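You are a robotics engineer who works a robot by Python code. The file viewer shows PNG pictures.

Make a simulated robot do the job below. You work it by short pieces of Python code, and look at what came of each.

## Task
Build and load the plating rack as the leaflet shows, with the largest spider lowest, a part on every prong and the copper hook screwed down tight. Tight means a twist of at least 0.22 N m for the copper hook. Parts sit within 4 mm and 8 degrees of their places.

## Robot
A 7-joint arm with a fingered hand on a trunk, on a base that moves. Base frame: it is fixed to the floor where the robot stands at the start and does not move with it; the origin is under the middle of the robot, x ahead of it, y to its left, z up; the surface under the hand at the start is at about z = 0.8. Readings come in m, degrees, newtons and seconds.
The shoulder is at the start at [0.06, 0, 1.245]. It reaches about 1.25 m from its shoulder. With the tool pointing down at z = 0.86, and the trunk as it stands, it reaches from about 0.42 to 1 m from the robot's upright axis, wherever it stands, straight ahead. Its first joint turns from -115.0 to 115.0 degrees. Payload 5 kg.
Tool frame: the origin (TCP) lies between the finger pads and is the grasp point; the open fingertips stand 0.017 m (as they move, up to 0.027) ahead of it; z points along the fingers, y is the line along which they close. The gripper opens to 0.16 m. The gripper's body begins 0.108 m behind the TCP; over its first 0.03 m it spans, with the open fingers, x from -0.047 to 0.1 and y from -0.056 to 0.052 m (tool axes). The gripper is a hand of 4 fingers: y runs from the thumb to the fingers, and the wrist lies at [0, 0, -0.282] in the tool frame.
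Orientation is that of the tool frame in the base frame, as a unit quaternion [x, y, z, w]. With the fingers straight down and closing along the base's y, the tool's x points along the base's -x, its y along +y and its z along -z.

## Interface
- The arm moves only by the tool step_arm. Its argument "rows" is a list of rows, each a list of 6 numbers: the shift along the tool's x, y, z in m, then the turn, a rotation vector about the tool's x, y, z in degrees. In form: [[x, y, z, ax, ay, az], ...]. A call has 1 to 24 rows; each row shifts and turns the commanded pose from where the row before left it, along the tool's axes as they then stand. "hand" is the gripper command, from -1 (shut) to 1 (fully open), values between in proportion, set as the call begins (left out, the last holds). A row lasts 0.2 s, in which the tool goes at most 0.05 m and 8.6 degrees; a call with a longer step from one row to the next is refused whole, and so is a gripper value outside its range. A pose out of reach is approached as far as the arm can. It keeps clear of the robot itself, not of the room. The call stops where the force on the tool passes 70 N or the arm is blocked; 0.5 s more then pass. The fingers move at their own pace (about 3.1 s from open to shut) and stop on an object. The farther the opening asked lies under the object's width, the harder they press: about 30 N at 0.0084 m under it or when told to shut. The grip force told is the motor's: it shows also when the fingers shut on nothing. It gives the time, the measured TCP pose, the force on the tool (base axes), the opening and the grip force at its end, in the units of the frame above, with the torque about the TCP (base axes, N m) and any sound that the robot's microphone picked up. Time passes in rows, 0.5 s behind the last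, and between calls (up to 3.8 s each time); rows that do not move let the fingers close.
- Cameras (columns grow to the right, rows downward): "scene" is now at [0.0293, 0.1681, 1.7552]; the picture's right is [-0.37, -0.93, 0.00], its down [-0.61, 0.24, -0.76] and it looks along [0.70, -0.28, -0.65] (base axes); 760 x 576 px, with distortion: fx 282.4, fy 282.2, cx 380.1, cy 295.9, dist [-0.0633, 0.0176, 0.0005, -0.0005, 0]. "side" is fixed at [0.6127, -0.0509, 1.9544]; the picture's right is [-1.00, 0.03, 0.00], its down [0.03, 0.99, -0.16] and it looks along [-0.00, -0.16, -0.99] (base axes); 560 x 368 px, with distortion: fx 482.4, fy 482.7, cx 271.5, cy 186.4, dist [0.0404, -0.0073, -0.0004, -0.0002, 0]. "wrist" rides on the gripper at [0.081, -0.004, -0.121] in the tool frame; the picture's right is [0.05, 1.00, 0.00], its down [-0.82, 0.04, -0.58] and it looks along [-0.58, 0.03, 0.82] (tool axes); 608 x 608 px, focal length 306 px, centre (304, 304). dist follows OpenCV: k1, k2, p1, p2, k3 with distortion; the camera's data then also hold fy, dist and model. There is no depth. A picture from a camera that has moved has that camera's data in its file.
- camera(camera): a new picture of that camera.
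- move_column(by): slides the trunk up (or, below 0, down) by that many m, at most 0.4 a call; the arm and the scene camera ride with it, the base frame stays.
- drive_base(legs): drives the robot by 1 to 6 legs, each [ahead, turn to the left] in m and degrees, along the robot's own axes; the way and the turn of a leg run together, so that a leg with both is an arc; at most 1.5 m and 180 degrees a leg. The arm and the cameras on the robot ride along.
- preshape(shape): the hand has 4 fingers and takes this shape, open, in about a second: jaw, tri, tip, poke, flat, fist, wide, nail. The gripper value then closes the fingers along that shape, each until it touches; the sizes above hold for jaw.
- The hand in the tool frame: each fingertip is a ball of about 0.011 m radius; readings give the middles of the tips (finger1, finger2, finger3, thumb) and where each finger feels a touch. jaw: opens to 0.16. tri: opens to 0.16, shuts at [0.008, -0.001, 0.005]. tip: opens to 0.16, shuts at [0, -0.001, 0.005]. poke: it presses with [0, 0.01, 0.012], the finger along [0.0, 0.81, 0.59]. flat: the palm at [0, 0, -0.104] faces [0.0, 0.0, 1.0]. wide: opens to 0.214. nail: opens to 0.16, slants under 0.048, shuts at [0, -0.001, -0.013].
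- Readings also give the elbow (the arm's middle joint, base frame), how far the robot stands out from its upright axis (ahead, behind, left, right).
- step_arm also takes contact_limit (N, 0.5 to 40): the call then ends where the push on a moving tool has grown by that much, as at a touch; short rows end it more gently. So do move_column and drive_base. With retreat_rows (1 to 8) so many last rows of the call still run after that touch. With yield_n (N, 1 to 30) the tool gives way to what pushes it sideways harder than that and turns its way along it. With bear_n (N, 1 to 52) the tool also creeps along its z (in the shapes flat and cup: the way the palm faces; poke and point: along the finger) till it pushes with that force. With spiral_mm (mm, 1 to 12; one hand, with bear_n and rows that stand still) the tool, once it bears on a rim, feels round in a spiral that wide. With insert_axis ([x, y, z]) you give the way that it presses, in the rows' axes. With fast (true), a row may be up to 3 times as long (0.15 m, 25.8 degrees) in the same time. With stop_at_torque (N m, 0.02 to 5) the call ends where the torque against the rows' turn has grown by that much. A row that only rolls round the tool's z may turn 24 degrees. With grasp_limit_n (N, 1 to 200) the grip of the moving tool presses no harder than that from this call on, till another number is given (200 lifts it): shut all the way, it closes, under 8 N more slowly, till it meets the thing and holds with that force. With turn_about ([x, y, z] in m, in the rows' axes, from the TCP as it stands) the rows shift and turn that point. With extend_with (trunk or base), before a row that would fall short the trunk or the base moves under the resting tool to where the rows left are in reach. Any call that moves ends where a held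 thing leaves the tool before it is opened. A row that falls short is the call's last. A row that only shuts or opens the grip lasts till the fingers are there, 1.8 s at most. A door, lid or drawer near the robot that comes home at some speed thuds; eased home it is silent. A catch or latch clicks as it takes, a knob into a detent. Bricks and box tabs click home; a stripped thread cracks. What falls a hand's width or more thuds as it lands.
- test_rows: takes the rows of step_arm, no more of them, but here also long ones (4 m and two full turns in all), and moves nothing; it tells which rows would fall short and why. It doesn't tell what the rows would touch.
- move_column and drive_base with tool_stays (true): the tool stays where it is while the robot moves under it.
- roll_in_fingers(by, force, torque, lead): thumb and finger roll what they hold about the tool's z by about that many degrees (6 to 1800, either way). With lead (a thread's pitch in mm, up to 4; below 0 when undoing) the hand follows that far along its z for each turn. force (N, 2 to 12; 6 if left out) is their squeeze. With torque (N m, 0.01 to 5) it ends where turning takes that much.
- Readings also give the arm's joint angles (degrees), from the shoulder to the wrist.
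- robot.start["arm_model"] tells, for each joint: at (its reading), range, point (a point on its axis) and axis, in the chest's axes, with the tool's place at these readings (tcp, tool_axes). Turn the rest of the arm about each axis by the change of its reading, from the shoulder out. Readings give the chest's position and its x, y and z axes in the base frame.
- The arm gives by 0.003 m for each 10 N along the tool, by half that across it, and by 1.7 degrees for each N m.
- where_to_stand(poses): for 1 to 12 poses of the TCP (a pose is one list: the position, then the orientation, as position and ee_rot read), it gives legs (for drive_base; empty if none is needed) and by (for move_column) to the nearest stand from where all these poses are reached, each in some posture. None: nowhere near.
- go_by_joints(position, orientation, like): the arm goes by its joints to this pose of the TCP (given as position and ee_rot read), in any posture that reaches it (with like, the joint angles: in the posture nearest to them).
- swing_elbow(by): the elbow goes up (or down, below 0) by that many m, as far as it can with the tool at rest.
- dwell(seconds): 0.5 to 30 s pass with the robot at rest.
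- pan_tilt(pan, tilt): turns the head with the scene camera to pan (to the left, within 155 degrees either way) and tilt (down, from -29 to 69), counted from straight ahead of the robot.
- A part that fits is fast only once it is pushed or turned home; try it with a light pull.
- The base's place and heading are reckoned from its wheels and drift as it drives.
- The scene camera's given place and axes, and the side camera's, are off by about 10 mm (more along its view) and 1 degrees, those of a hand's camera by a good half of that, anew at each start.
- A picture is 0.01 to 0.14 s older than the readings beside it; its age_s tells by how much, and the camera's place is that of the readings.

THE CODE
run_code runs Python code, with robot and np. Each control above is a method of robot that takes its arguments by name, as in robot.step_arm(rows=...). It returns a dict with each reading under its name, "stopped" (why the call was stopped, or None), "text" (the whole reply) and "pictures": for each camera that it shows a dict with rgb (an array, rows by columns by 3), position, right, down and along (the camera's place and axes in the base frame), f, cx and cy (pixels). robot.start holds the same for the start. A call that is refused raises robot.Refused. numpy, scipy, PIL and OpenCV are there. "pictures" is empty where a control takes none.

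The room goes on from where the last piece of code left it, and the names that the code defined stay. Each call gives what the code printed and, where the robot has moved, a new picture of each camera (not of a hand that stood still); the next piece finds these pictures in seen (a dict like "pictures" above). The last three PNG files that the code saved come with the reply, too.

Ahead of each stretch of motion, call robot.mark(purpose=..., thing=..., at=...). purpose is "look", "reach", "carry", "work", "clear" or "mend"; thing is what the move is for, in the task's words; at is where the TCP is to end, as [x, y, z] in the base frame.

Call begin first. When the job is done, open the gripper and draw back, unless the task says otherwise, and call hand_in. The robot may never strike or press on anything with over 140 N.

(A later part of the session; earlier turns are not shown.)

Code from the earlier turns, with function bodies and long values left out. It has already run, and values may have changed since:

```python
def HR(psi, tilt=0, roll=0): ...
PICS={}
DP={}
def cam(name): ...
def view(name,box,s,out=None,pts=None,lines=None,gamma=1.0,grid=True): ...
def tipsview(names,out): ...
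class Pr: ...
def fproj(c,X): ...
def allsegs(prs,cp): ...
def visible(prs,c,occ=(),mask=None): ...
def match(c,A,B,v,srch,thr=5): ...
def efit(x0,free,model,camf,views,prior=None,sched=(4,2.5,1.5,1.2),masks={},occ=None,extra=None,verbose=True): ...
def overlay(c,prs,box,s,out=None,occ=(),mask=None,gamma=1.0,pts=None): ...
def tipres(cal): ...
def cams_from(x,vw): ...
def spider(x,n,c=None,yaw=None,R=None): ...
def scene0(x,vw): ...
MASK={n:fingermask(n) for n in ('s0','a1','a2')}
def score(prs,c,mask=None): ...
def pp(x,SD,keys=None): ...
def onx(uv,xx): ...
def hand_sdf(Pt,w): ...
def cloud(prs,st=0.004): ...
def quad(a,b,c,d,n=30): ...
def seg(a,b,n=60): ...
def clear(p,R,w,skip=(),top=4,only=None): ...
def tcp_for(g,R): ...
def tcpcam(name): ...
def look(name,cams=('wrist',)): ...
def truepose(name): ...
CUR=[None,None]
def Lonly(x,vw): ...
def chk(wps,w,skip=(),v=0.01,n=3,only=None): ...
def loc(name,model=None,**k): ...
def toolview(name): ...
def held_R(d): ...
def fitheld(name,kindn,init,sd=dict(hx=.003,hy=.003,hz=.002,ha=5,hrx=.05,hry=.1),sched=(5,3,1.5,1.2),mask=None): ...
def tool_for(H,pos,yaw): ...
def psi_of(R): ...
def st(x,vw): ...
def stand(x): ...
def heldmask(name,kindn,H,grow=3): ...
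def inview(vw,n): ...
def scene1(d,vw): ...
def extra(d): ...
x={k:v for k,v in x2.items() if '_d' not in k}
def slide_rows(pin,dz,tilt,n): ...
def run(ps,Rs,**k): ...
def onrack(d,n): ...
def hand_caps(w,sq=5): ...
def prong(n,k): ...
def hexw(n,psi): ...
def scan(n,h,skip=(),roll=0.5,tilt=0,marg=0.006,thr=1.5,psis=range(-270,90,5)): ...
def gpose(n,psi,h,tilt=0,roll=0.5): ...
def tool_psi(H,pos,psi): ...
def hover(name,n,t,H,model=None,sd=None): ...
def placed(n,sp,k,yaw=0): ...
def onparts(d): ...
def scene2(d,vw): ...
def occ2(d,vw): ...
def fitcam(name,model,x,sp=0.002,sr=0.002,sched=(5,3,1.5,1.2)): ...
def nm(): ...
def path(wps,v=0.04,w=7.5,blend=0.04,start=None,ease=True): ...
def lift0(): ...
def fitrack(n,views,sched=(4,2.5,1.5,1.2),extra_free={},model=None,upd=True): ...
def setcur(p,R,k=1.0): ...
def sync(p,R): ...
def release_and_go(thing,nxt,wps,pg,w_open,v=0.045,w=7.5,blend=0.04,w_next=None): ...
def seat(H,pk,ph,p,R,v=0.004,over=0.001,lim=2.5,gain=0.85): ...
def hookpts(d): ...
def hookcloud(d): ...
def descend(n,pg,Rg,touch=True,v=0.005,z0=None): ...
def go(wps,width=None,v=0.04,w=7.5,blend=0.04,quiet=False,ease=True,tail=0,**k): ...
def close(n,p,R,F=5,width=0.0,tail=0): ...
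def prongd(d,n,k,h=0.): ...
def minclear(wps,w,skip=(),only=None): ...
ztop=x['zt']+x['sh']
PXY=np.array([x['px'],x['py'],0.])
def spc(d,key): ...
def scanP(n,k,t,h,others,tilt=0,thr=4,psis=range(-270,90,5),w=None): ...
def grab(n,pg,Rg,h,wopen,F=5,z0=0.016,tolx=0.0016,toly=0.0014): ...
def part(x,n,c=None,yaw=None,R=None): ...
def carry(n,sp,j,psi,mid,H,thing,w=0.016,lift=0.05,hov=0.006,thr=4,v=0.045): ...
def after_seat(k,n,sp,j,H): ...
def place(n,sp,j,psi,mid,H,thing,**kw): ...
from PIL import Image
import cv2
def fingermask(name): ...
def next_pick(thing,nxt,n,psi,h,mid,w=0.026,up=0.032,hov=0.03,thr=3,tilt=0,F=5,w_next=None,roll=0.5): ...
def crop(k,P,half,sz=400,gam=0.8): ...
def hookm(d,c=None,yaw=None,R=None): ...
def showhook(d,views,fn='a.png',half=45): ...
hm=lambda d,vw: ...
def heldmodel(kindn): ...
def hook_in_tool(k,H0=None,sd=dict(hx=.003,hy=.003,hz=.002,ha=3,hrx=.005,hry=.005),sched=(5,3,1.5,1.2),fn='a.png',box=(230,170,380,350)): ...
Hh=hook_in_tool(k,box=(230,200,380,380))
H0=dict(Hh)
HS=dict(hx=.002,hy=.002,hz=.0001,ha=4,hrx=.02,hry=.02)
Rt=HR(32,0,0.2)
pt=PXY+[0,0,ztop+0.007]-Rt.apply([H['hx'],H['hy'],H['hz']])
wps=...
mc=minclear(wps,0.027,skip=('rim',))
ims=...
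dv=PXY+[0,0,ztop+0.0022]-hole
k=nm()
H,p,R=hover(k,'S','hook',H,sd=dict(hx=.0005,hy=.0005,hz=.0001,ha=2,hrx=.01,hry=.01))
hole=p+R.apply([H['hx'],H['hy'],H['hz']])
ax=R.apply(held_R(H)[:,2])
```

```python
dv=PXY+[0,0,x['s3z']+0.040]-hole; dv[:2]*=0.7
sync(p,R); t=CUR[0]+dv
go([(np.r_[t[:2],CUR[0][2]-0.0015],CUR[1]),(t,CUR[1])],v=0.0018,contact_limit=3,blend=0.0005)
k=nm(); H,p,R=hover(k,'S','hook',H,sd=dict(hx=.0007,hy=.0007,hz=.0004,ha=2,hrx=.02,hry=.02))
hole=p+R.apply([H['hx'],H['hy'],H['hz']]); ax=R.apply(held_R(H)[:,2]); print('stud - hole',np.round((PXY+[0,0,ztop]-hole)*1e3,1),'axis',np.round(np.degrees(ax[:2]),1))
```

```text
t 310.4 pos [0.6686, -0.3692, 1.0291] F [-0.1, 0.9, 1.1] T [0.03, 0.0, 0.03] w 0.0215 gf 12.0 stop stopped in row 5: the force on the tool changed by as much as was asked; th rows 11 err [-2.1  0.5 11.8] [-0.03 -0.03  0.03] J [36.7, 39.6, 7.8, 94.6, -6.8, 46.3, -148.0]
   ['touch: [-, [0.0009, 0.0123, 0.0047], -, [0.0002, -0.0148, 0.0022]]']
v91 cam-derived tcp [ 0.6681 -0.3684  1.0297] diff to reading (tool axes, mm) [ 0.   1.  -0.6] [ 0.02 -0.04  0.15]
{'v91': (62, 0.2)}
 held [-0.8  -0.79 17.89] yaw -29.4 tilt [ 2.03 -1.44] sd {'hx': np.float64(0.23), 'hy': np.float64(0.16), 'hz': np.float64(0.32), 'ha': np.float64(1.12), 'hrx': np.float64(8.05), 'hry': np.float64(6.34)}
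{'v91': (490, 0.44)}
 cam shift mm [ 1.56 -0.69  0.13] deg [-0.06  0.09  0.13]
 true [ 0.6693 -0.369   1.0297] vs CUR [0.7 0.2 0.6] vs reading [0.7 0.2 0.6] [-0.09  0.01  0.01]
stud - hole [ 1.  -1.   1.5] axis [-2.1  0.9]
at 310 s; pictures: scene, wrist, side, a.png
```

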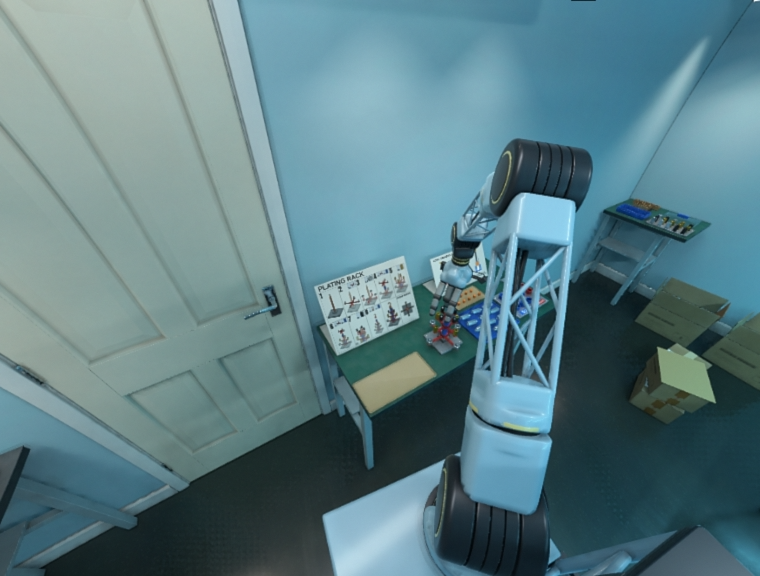

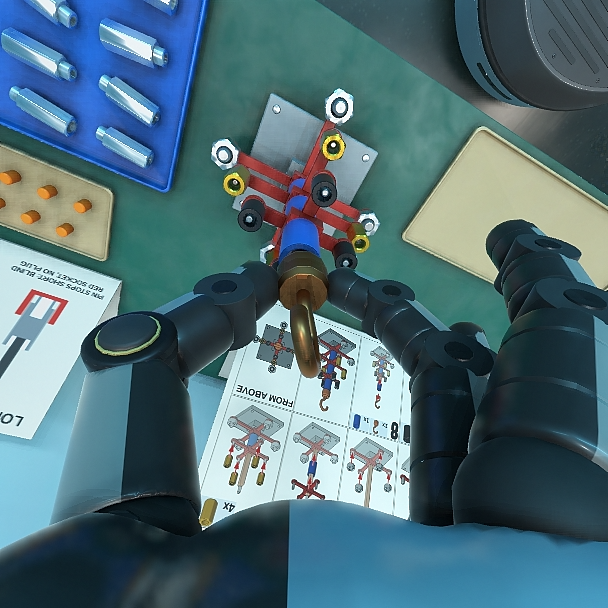

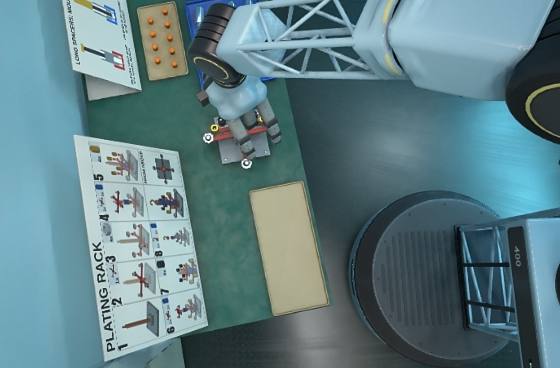

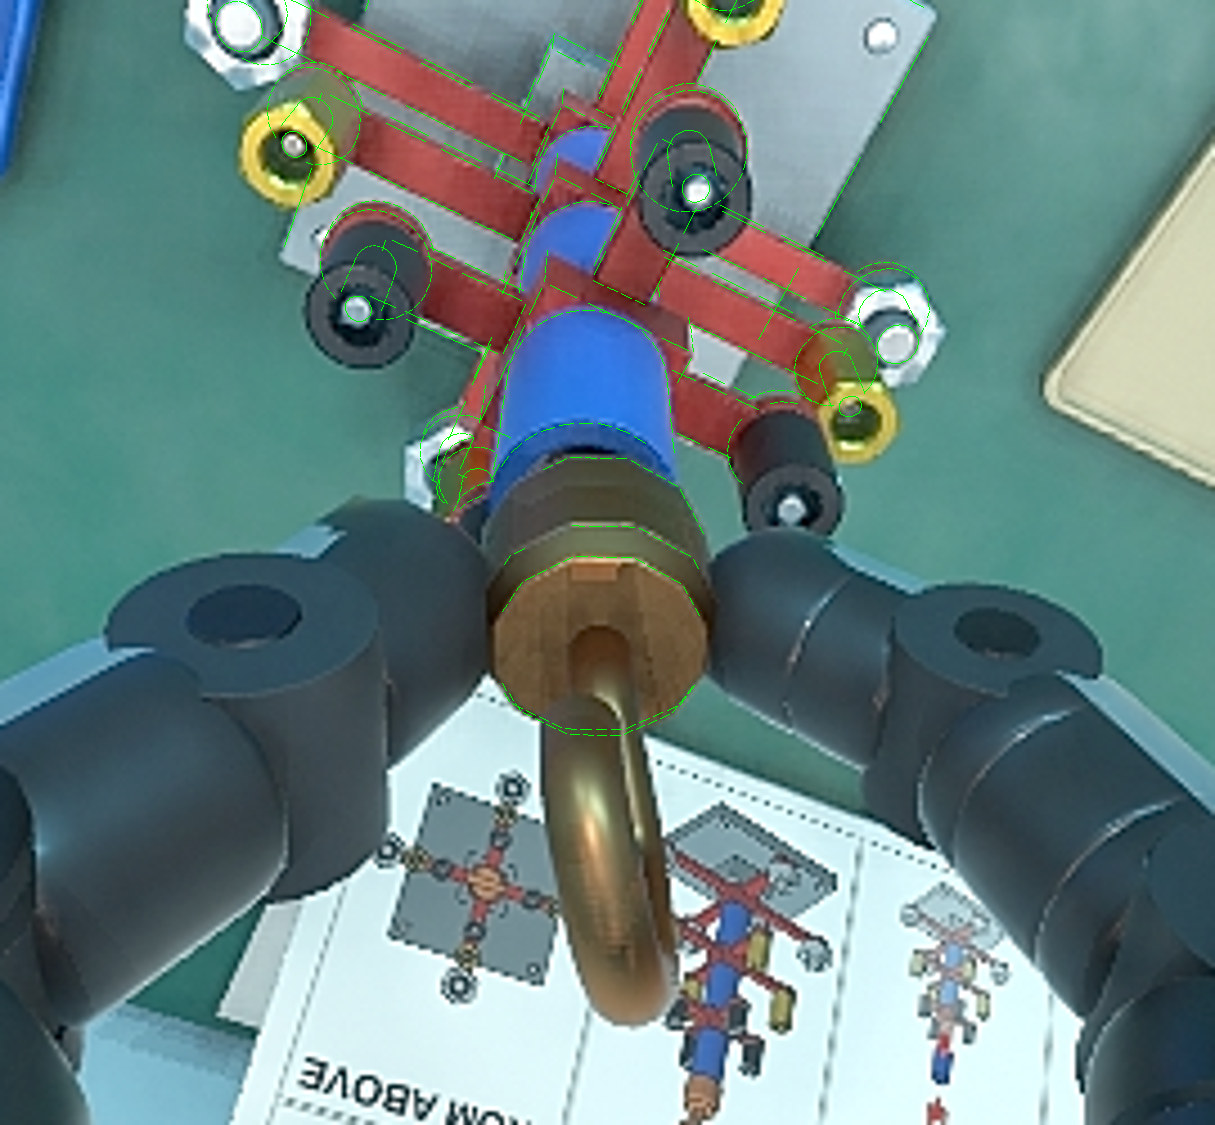

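```python
sync(p,R)
robot.mark(purpose='work',thing='copper hook',at=[float(a) for a in PXY+[0,0,x['s3z']+0.040+0.018]])
dv=np.array([0.0013,-0.0010,0.])
go([(CUR[0]+dv,CUR[1])],v=0.0008,ease=False,bear_n=2.0,tail=3)
k=nm(); H,p,R=hover(k,'S','hook',H,sd=dict(hx=.0007,hy=.0007,hz=.0004,ha=2,hrx=.02,hry=.02))
hole=p+R.apply([H['hx'],H['hy'],H['hz']]); ax=R.apply(held_R(H)[:,2]); print('stud - hole',np.round((PXY+[0,0,ztop]-hole)*1e3,1),'axis',np.round(np.degrees(ax[:2]),1))
```

```text
t 312.1 pos [0.6698, -0.3681, 1.0267] F [-1.1, -0.2, -1.1] T [0.0, -0.02, -0.01] w 0.0215 gf 11.7 stop  rows 6 err [-0.8  1.9 -3. ] [-0.01 -0.03  0.03] J [36.7, 40.0, 7.8, 94.2, -6.9, 46.3, -147.9]
   ['mean force: [0.17, -0.48, -1.35]', 'touch: [-, [0.0009, 0.0134, 0.0051], -, [0.0004, -0.0142, 0.0017]]']
v92 cam-derived tcp [ 0.6709 -0.3701  1.0265] diff to reading (tool axes, mm) [ 0.1 -2.3  0.2] [ 0.06 -0.07  0.19]
{'v92': (64, 0.22)}
 held [-0.18 -0.69 17.44] yaw -30.0 tilt [ 2.17 -0.82] sd {'hx': np.float64(0.22), 'hy': np.float64(0.15), 'hz': np.float64(0.31), 'ha': np.float64(1.14), 'hrx': np.float64(7.87), 'hry': np.float64(6.16)}
{'v92': (481, 0.41)}
 cam shift mm [ 1.32 -0.32  1.35] deg [-0.03  0.17  0.14]
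 true [ 0.6717 -0.3703  1.0276] vs CUR [ 1.1 -0.2 -2. ] vs reading [ 1.9 -2.2  0.9] [-0.05  0.04 -0.02]
stud - hole [-0.8  0.5  3. ] axis [-1.6  1.4]
at 312 s; pictures: scene, wrist, side, a.png
```

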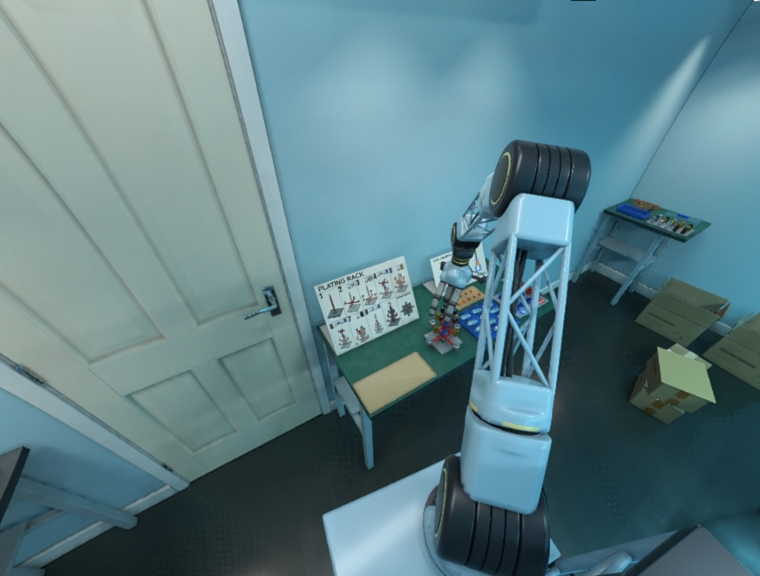

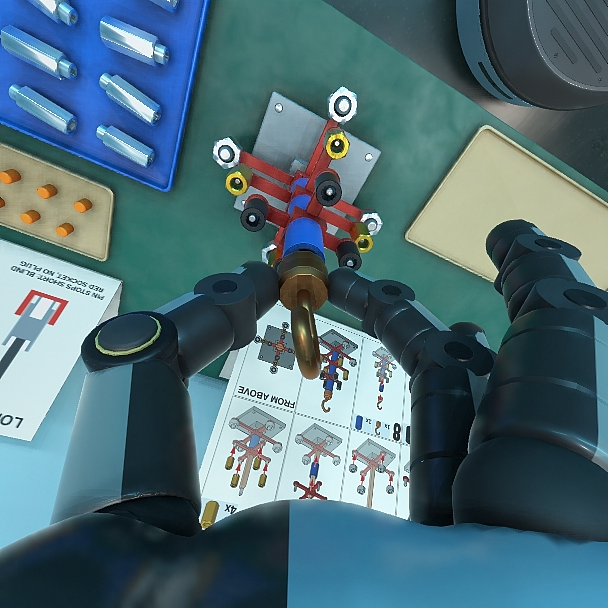

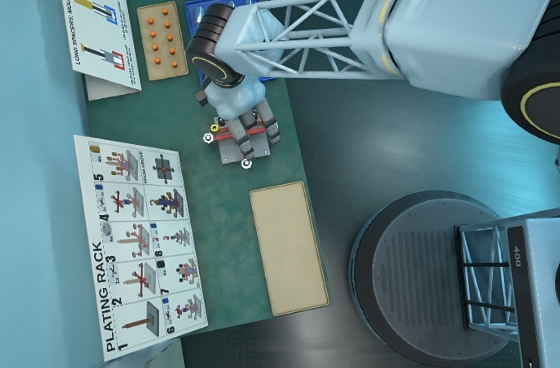

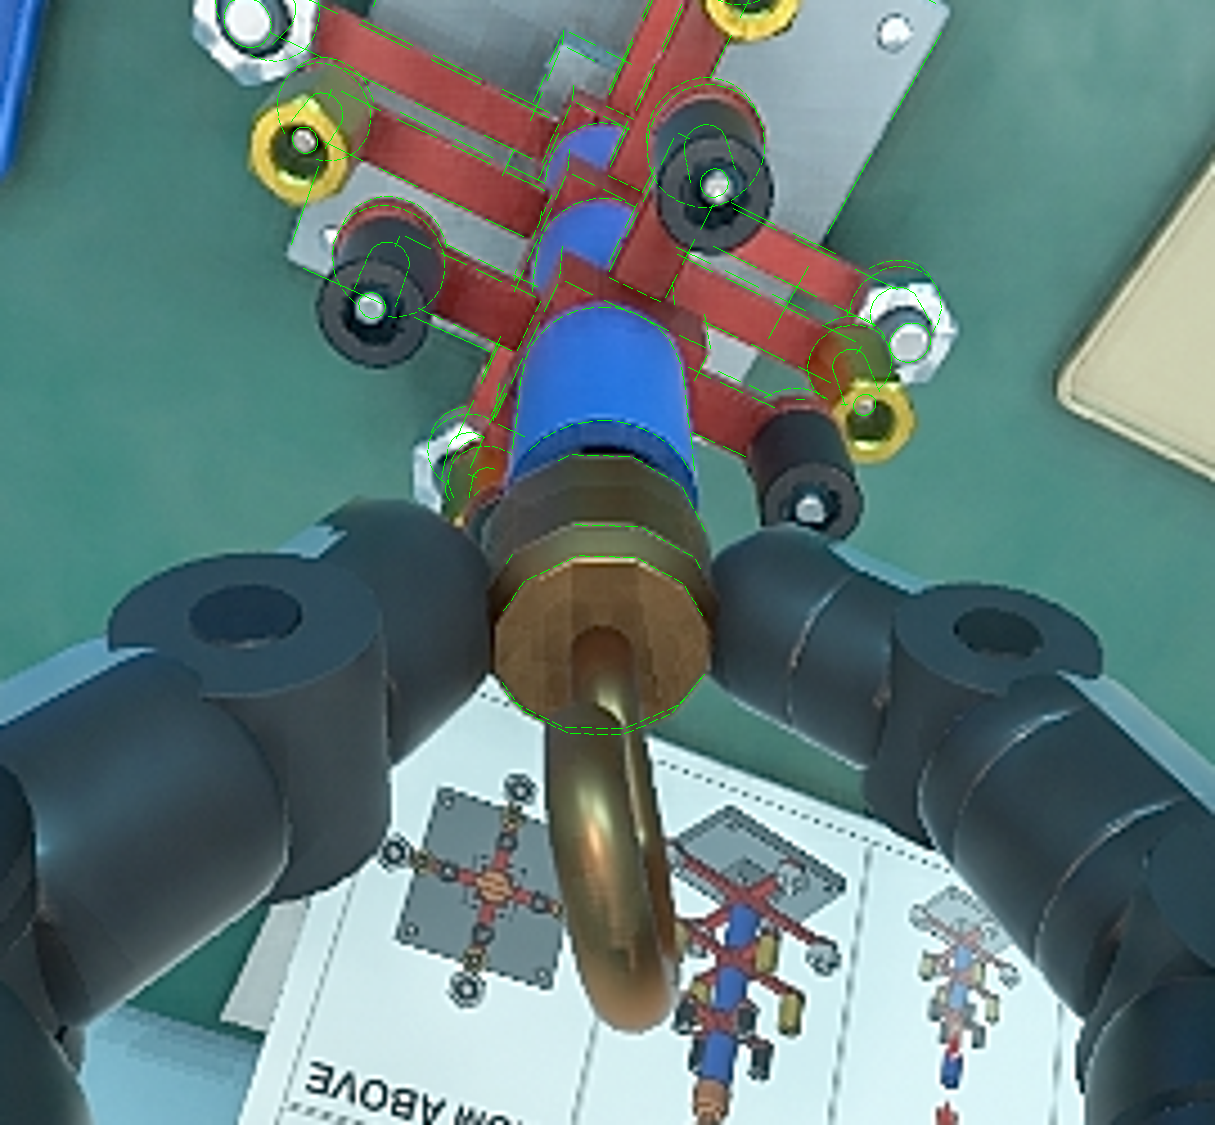

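```python
sync(p,R)
go([(CUR[0]+[-0.0003,0.0002,-0.012],CUR[1])],v=0.002,contact_limit=3)
k=nm(); H,p,R=hover(k,'S','hook',H,sd=dict(hx=.0007,hy=.0007,hz=.0004,ha=2,hrx=.02,hry=.02))
hole=p+R.apply([H['hx'],H['hy'],H['hz']]); ax=R.apply(held_R(H)[:,2]); print('stud - hole',np.round((PXY+[0,0,ztop]-hole)*1e3,1),'axis',np.round(np.degrees(ax[:2]),1))
```

```text
t 313.8 pos [0.6716, -0.3691, 1.0215] F [1.7, -1.5, -1.2] T [0.03, 0.05, 0.02] w 0.0211 gf 11.7 stop stopped in row 6: the force on the tool changed by as much as was asked; th rows 8 err [0.2 1.  5.9] [ 0.12 -0.01  0.03] J [36.7, 40.5, 7.9, 94.3, -6.9, 45.9, -147.9]
   ['touch: [-, [0.0006, 0.0113, 0.0041], -, [0.0015, -0.0148, 0.0023]]']
v93 cam-derived tcp [ 0.6713 -0.3685  1.0204] diff to reading (tool axes, mm) [-0.   0.6  1.1] [-0.04  0.02 -0.  ]
{'v93': (69, 0.33)}
 held [-0.17 -0.55 17.14] yaw -30.5 tilt [ 0.48 -1.31] sd {'hx': np.float64(0.2), 'hy': np.float64(0.12), 'hz': np.float64(0.3), 'ha': np.float64(1.12), 'hrx': np.float64(7.06), 'hry': np.float64(5.75)}
{'v93': (466, 0.4)}
 cam shift mm [ 0.33 -1.89  0.28] deg [0.06 0.   0.11]
 true [ 0.6715 -0.3702  1.0208] vs CUR [-0.1 -1.1 -0.7] vs reading [-0.1 -1.1 -0.7] [0.2  0.03 0.14]
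stud - hole [-0.5  0.2  9.6] axis [-1.2 -0.6]
at 314 s; pictures: scene, wrist, side, a.png
```

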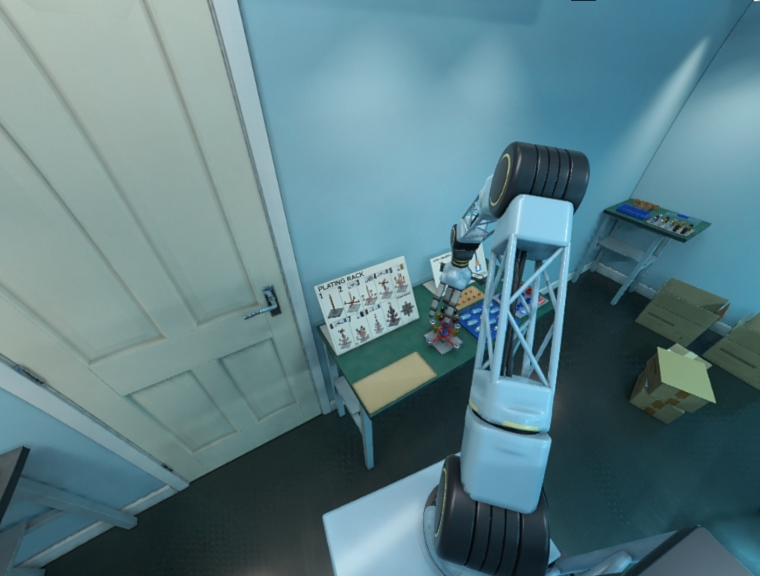

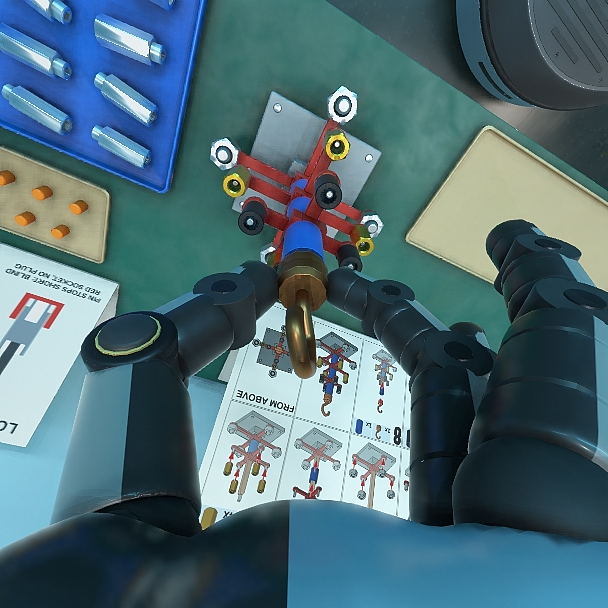

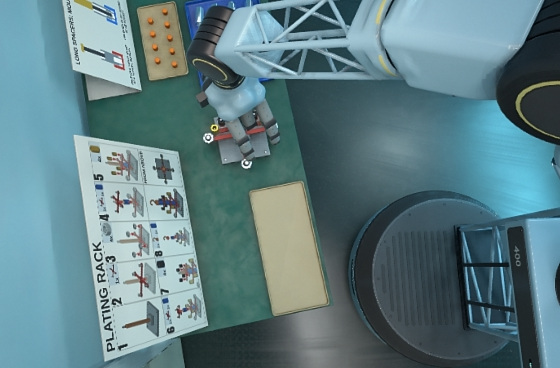

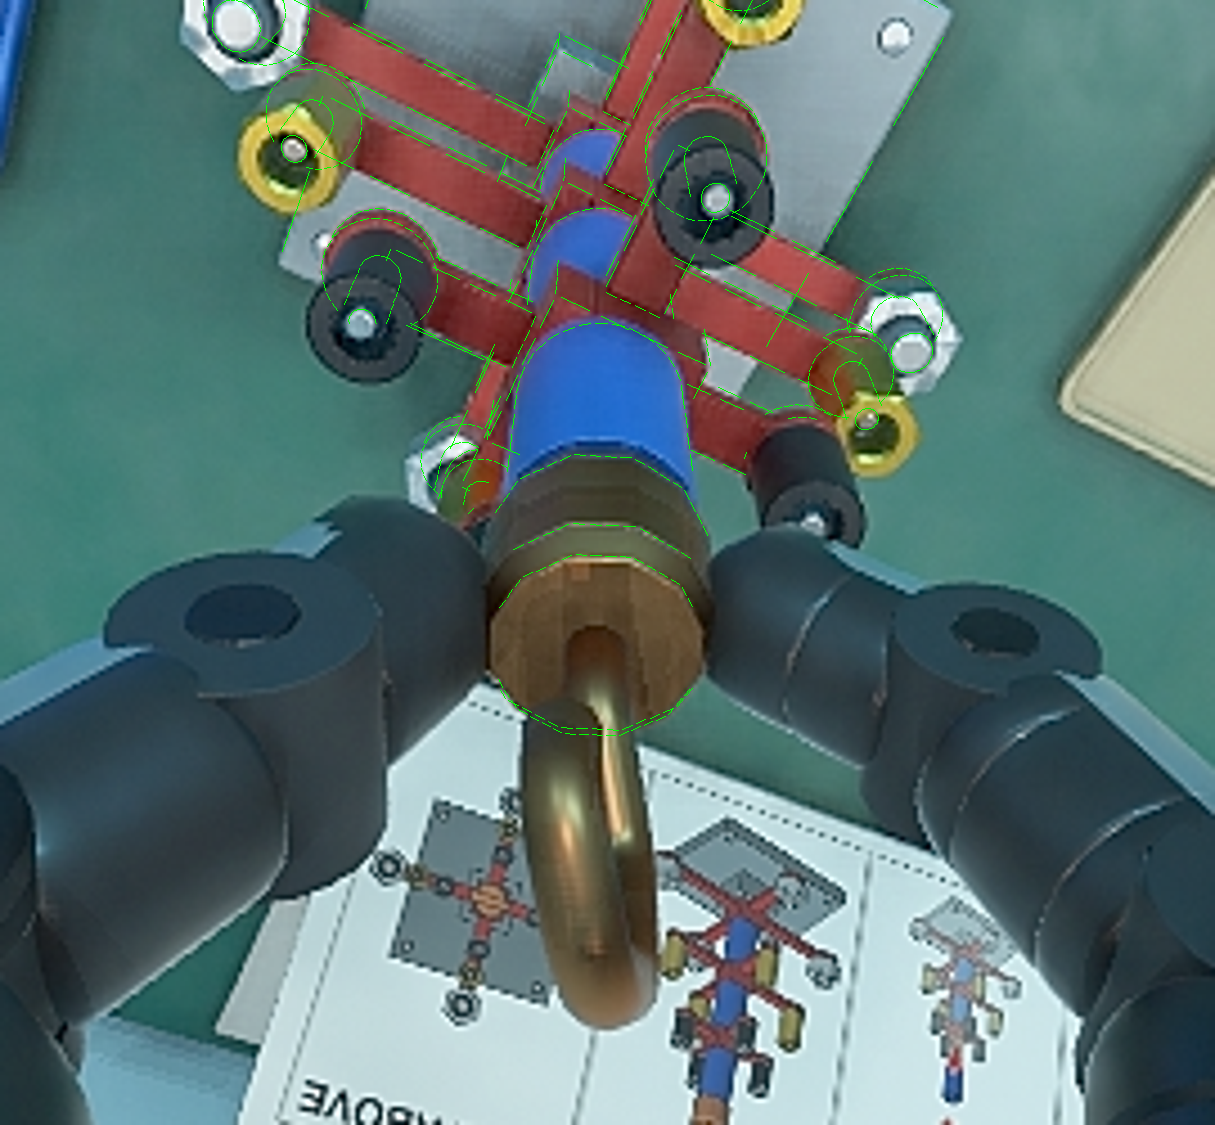

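```python
sync(p,R)
go([(CUR[0]+[0.0003,-0.0003,0],CUR[1])],bear_n=3.0,tail=4)
def hookstate():
    global H,p,R
    k=nm(); H,p,R=hover(k,'S','hook',H,sd=dict(hx=.0007,hy=.0007,hz=.0006,ha=3,hrx=.02,hry=.02))
    hole=p+R.apply([H['hx'],H['hy'],H['hz']]); ax=R.apply(held_R(H)[:,2]); print('stud - hole',np.round((PXY+[0,0,ztop]-hole)*1e3,1),'gap to spacer',round((hole[2]-x['s3z']-0.04)*1e3,1),'axis',np.round(np.degrees(ax[:2]),1)); return k
k=hookstate()
```

```text
t 314.9 pos [0.6716, -0.3693, 1.0211] F [0.7, 2.4, 2.4] T [0.08, 0.08, -0.02] w 0.0211 gf 12.2 stop  rows 5 err [-0.2  1.2  0.3] [ 0.09 -0.13 -0.01] J [36.8, 40.6, 7.9, 94.1, -6.9, 46.0, -147.9]
   ['mean force: [1.23, 2.43, 1.96]', 'touch: [-, [0.0013, 0.0128, 0.0068], -, [0.0003, -0.0145, 0.0017]]']
v94 cam-derived tcp [ 0.6714 -0.3688  1.0201] diff to reading (tool axes, mm) [-0.1  0.5  1. ] [-0.09  0.13  0.  ]
{'v94': (70, 0.27)}
 held [-0.39 -0.34 16.61] yaw -29.9 tilt [ 0.06 -2.01] sd {'hx': np.float64(0.22), 'hy': np.float64(0.13), 'hz': np.float64(0.35), 'ha': np.float64(1.18), 'hrx': np.float64(7.48), 'hry': np.float64(5.49)}
{'v94': (476, 0.42)}
 cam shift mm [ 0.26 -1.84  0.36] deg [ 0.06 -0.01  0.11]
 true [ 0.6716 -0.3704  1.0205] vs CUR [-0.3  0.1 -0.3] vs reading [-0.  -1.1 -0.6] [0.16 0.02 0.11]
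stud - hole [-0.6  0.1  9.4] gap to spacer 5.1 axis [-1.5 -1.3]
at 315 s; pictures: scene, wrist, side, a.png
```

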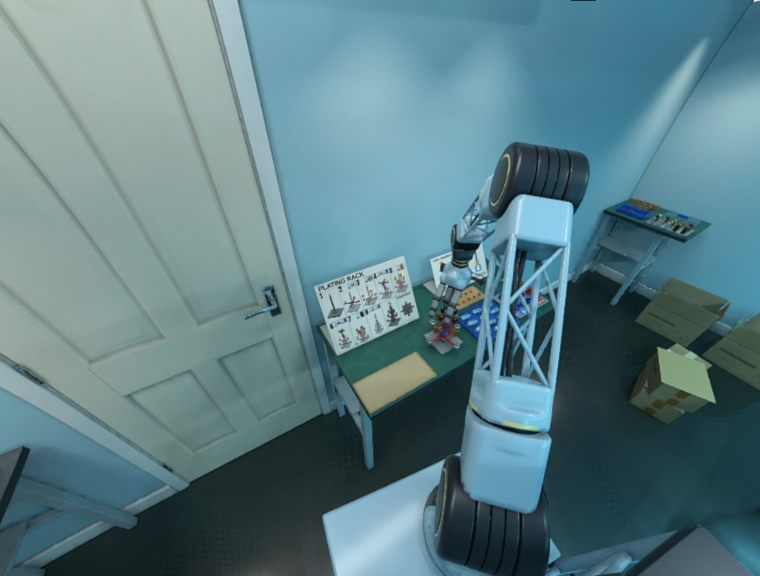

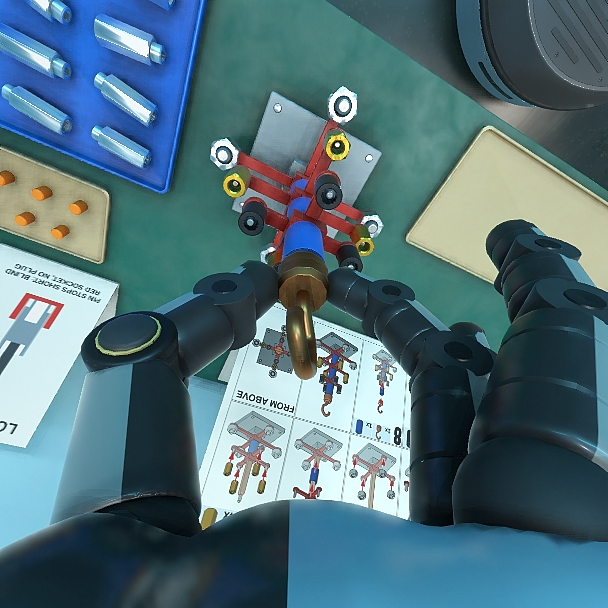

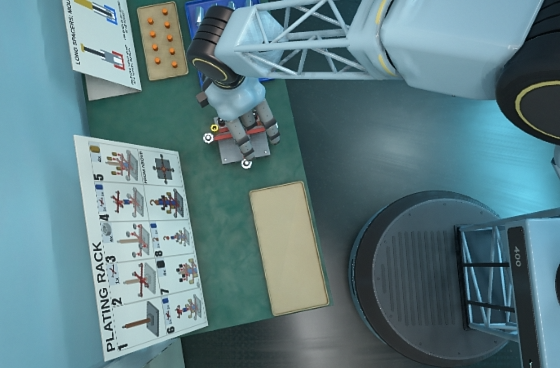

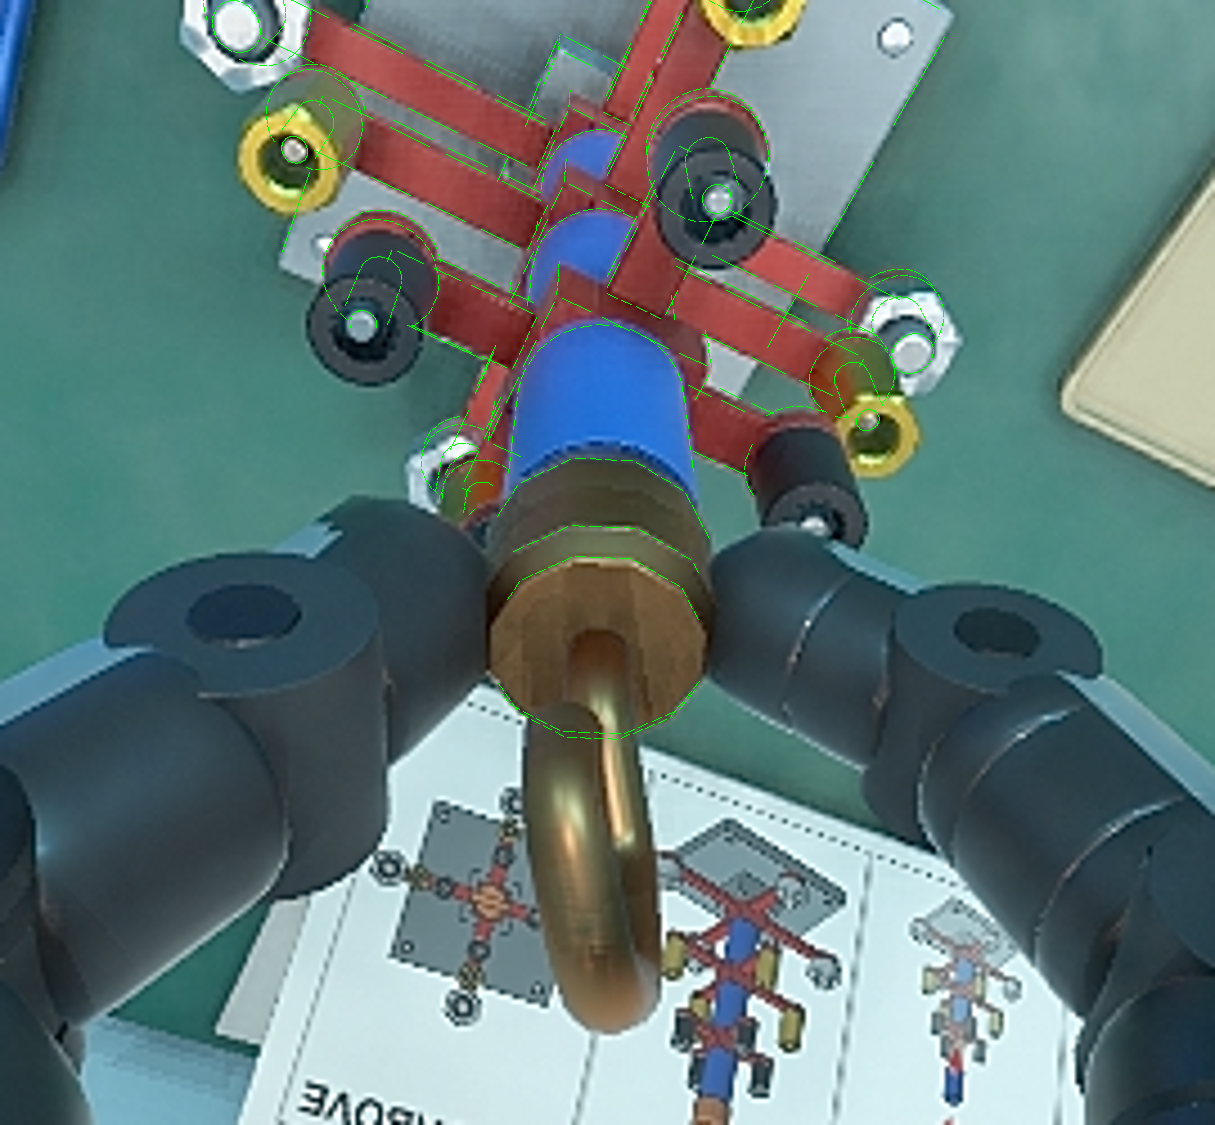

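```python
last=robot.roll_in_fingers(by=540,force=8,torque=0.30,lead=1.25); print(last['text'])
k=nm(); look(k); view(k,(200,170,410,400),5,'a.png',gamma=.8)
```

```text
time: 345.4
position: [0.671, -0.3707, 1.0188]
ee_rot: [0.962, 0.273, 0.002, -0.005]
contact_force: [0.1, 0.1, 0.2]
mean force: [0.03, -0.03, 0.12]
wrist_torque: [0.0, -0.03, 0.01]
grip_width: 0.0309
gripper_force: 0.0
shape: tip
fingertips: [[0.0291, 0.1237, -0.0145], [-0.0007, 0.0258, 0.0064], [-0.0292, 0.1218, -0.012], [0.0, -0.028, 0.0042]]
joint angles: [15.8, 42.7, -22.4, 94.2, 21.0, 47.5, 11.2]
elbow: [0.4074, -0.118, 1.5812]
trunk travel left (down, up): [-0.598, 0.392]
robot x, y, heading: [0.0023, 0.0032, -0.1]
stands out: [0.778, 0.31, 0.35, 0.508]
chest position: [-0.0002, -0.0006, 1.2425]
chest axes: [[1.0, 0.0, -0.0001], [0.0, 1.0, 0.0001], [0.0001, -0.0001, 1.0]]
head pan, tilt: [-21.5, 40.8]
fingers rolled: 540.0
strokes: 4
v95 cam-derived tcp [ 0.6712 -0.371   1.0156] diff to reading (tool axes, mm) [0.  0.4 3.2] [-0.07 -0.2   0.14]
at 345 s; pictures: scene, wrist, side, a.png
```

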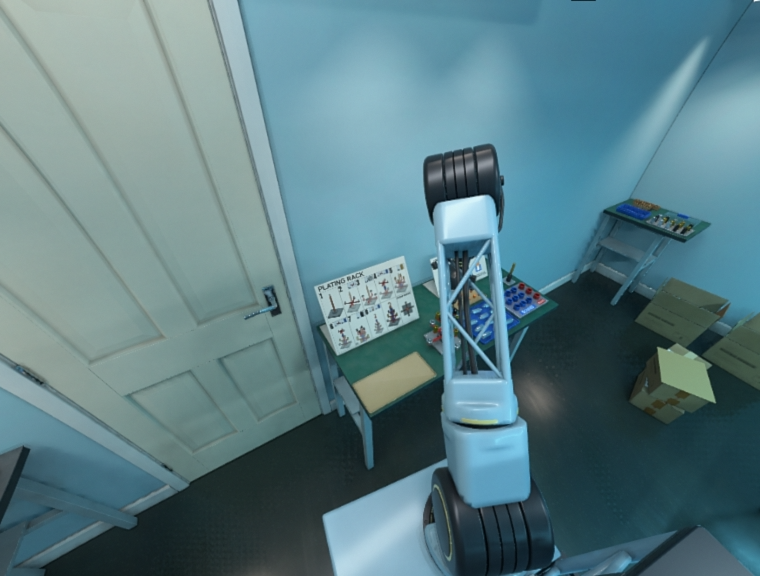

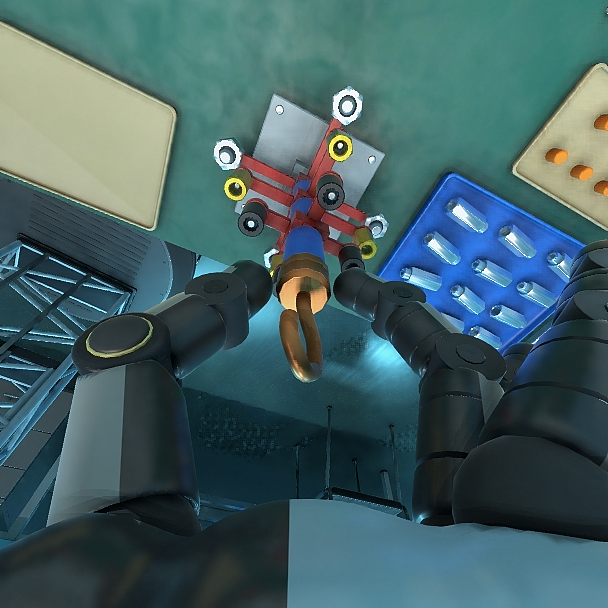

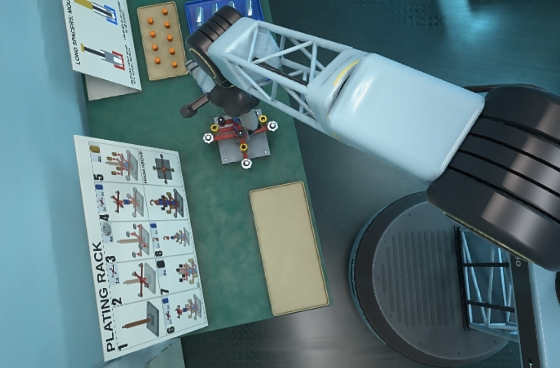

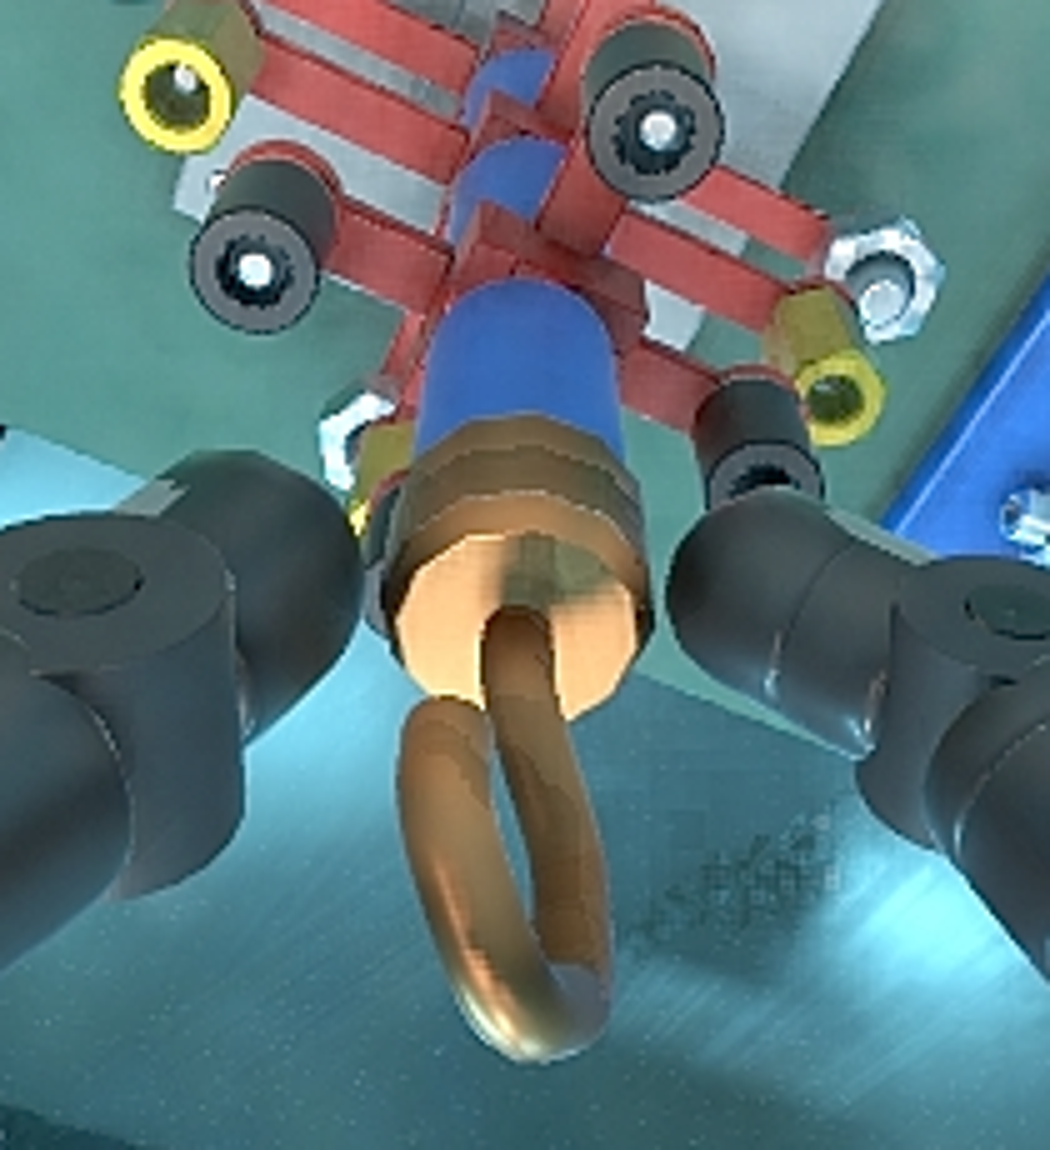

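```python
def hookworld(k,yaw0,z0,fn='a.png',show=True):
    d=dict(x); d.update(kz=z0,kw=yaw0,kdx=0.,kdy=0.); fr={}
    for i in range(6): d[f'{k}_d{i}']=0.; fr[f'{k}_d{i}']=0.002
    m=lambda d,vw: scene2(d,vw)+hookm(d,c=(d['px']+d['kdx'],d['py']+d['kdy'],d['kz']),yaw=d['kw'])
    mask=fingermask(k); mm=mask.astype(np.uint8); cv2.circle(mm,(304,280),27,0,-1); mm[310:400,270:340]=1; MASK[k]=mm.astype(bool)
    fr.update(kz=.003,kw=8,kdx=.0001,kdy=.0001,La=2,Ma=2,Sa=2)
    d,SD=efit(d,fr,m,cams_from,[k],masks=MASK,sched=(5,3,2,1.5,1.2),occ=occ2); DP[k]=np.array([d[f'{k}_d{i}'] for i in range(6)])
    p,R=truepose(k)
    print('gap mm',round((d['kz']-x['s3z']-0.04)*1e3,2),'+-',round(SD['kz']*1e3,2),'yaw',round(d['kw'],1),'spiders',[round(d[n+'a'],2) for n in 'LMS'],'tcp',p,'hook in tool',np.round(R.inv().apply(np.array([x['px'],x['py'],d['kz']])-p)*1e3,1))
    if show: overlay(cam(k),m(d,k),(200,150,410,380),5,fn,mask=MASK[k],occ=onparts(d),gamma=.8)
    return d,p,R
d94,_,_=hookworld('v94',2.0,1.003,fn='b.png')
d95,p,R=hookworld('v95',12.0,1.001); print(psi_of(R))
```

```text
{'v94': (578, 0.43)}
gap mm 5.6 +- 0.25 yaw 1.5 spiders [np.float64(9.62), np.float64(9.19), np.float64(8.92)] tcp [ 0.6717 -0.37    1.021 ] hook in tool [ 0.4 -0.2 16.6]
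{'v95': (604, 0.31)}
gap mm 1.93 +- 0.23 yaw 13.1 spiders [np.float64(9.57), np.float64(9.31), np.float64(8.96)] tcp [ 0.6716 -0.3702  1.0164] hook in tool [-0.2  0.  15.7]
-148.45051054672794
at 345 s; pictures: b.png, a.png
```

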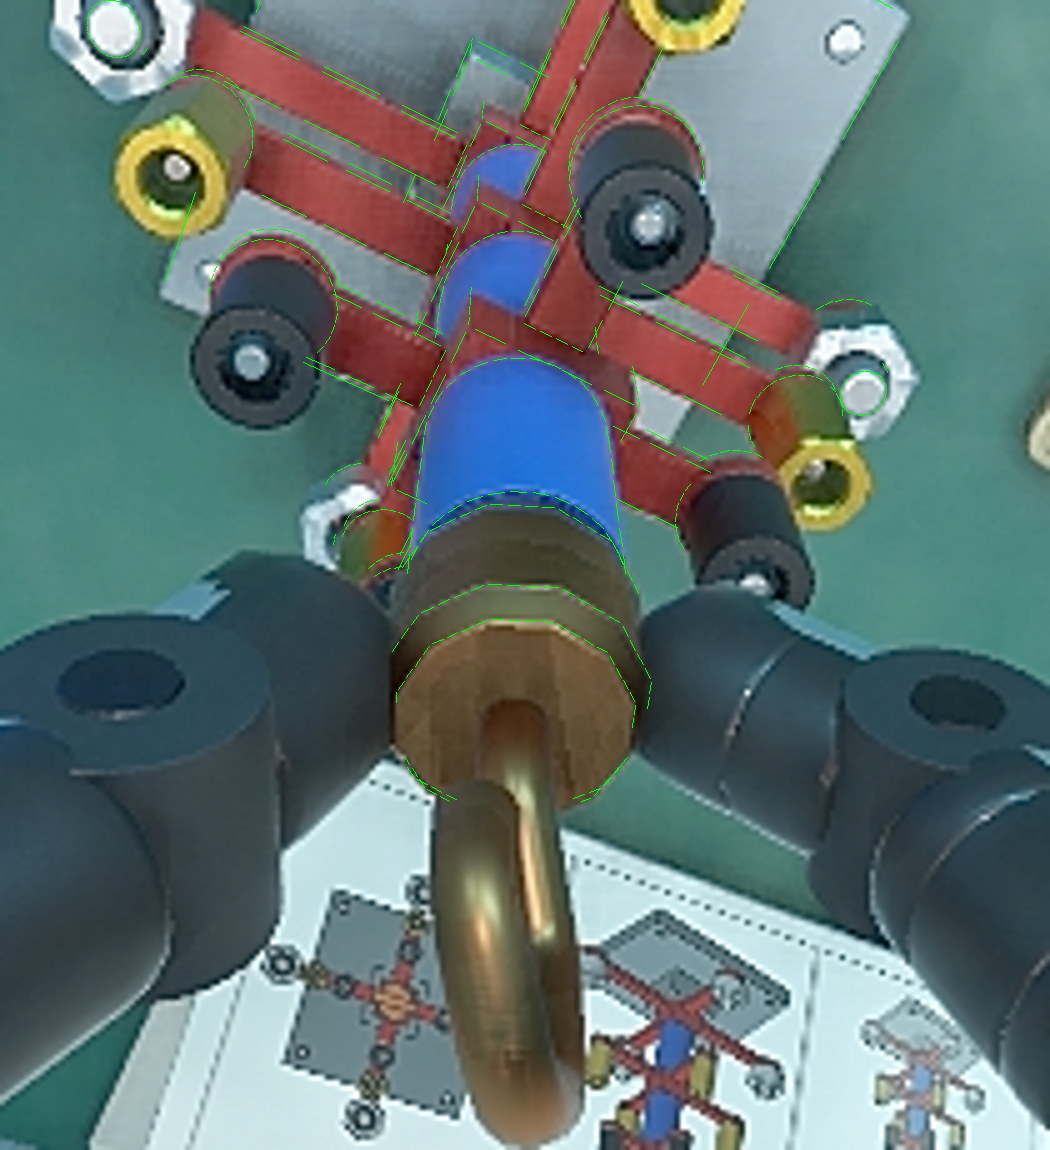

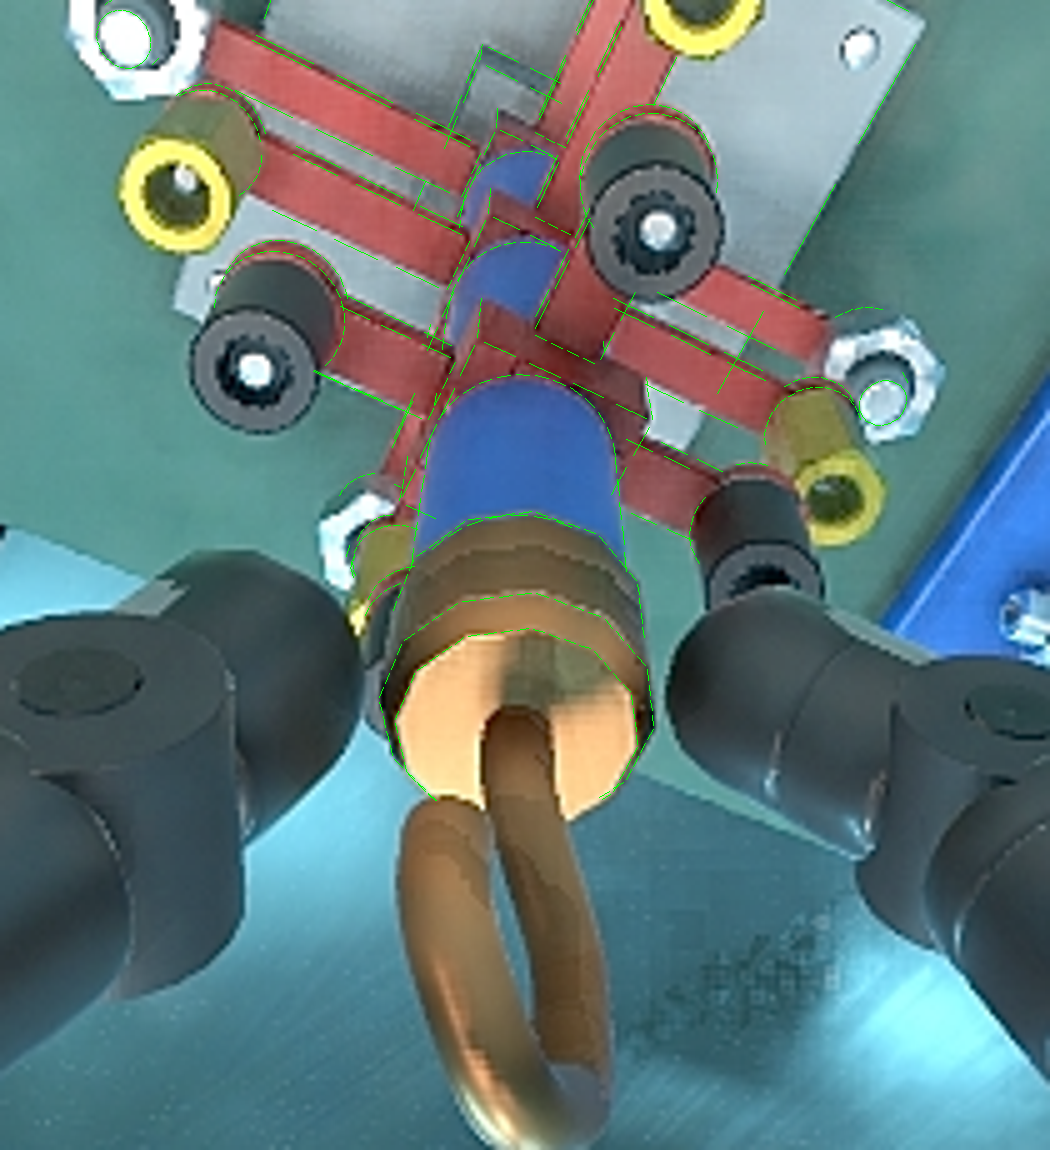

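```python
last=robot.roll_in_fingers(by=1080,force=8,torque=0.30,lead=1.25); print(last['text'])
k=nm(); look(k); view(k,(200,170,410,400),5,'a.png',gamma=.8)
```

```text
time: 409.5
position: [0.6716, -0.3705, 1.0128]
ee_rot: [-0.348, 0.937, 0.004, 0.006]
contact_force: [0.6, 0.7, 0.0]
mean force: [0.46, -0.19, 0.31]
wrist_torque: [0.0, 0.03, 0.02]
grip_width: 0.0313
gripper_force: 0.0
shape: tip
fingertips: [[0.0301, 0.1212, -0.0118], [-0.0007, 0.0258, 0.0064], [-0.03, 0.1229, -0.0132], [0.0, -0.028, 0.0042]]
joint angles: [-1.1, 52.1, -49.4, 94.4, 47.1, 56.4, 163.9]
elbow: [0.4732, -0.0231, 1.526]
trunk travel left (down, up): [-0.598, 0.392]
robot x, y, heading: [0.0023, 0.0032, -0.1]
stands out: [0.736, 0.31, 0.35, 0.452]
chest position: [0.0008, 0.0002, 1.2443]
chest axes: [[1.0, 0.0, -0.0001], [0.0, 1.0, 0.0], [0.0001, 0.0, 1.0]]
head pan, tilt: [-21.5, 40.8]
fingers rolled: 1070.0
strokes: 7
v96 cam-derived tcp [ 0.6723 -0.37    1.0113] diff to reading (tool axes, mm) [-0.8 -0.1  1.6] [-0.03  0.09 -0.  ]
at 409 s; pictures: scene, wrist, side, a.png
```

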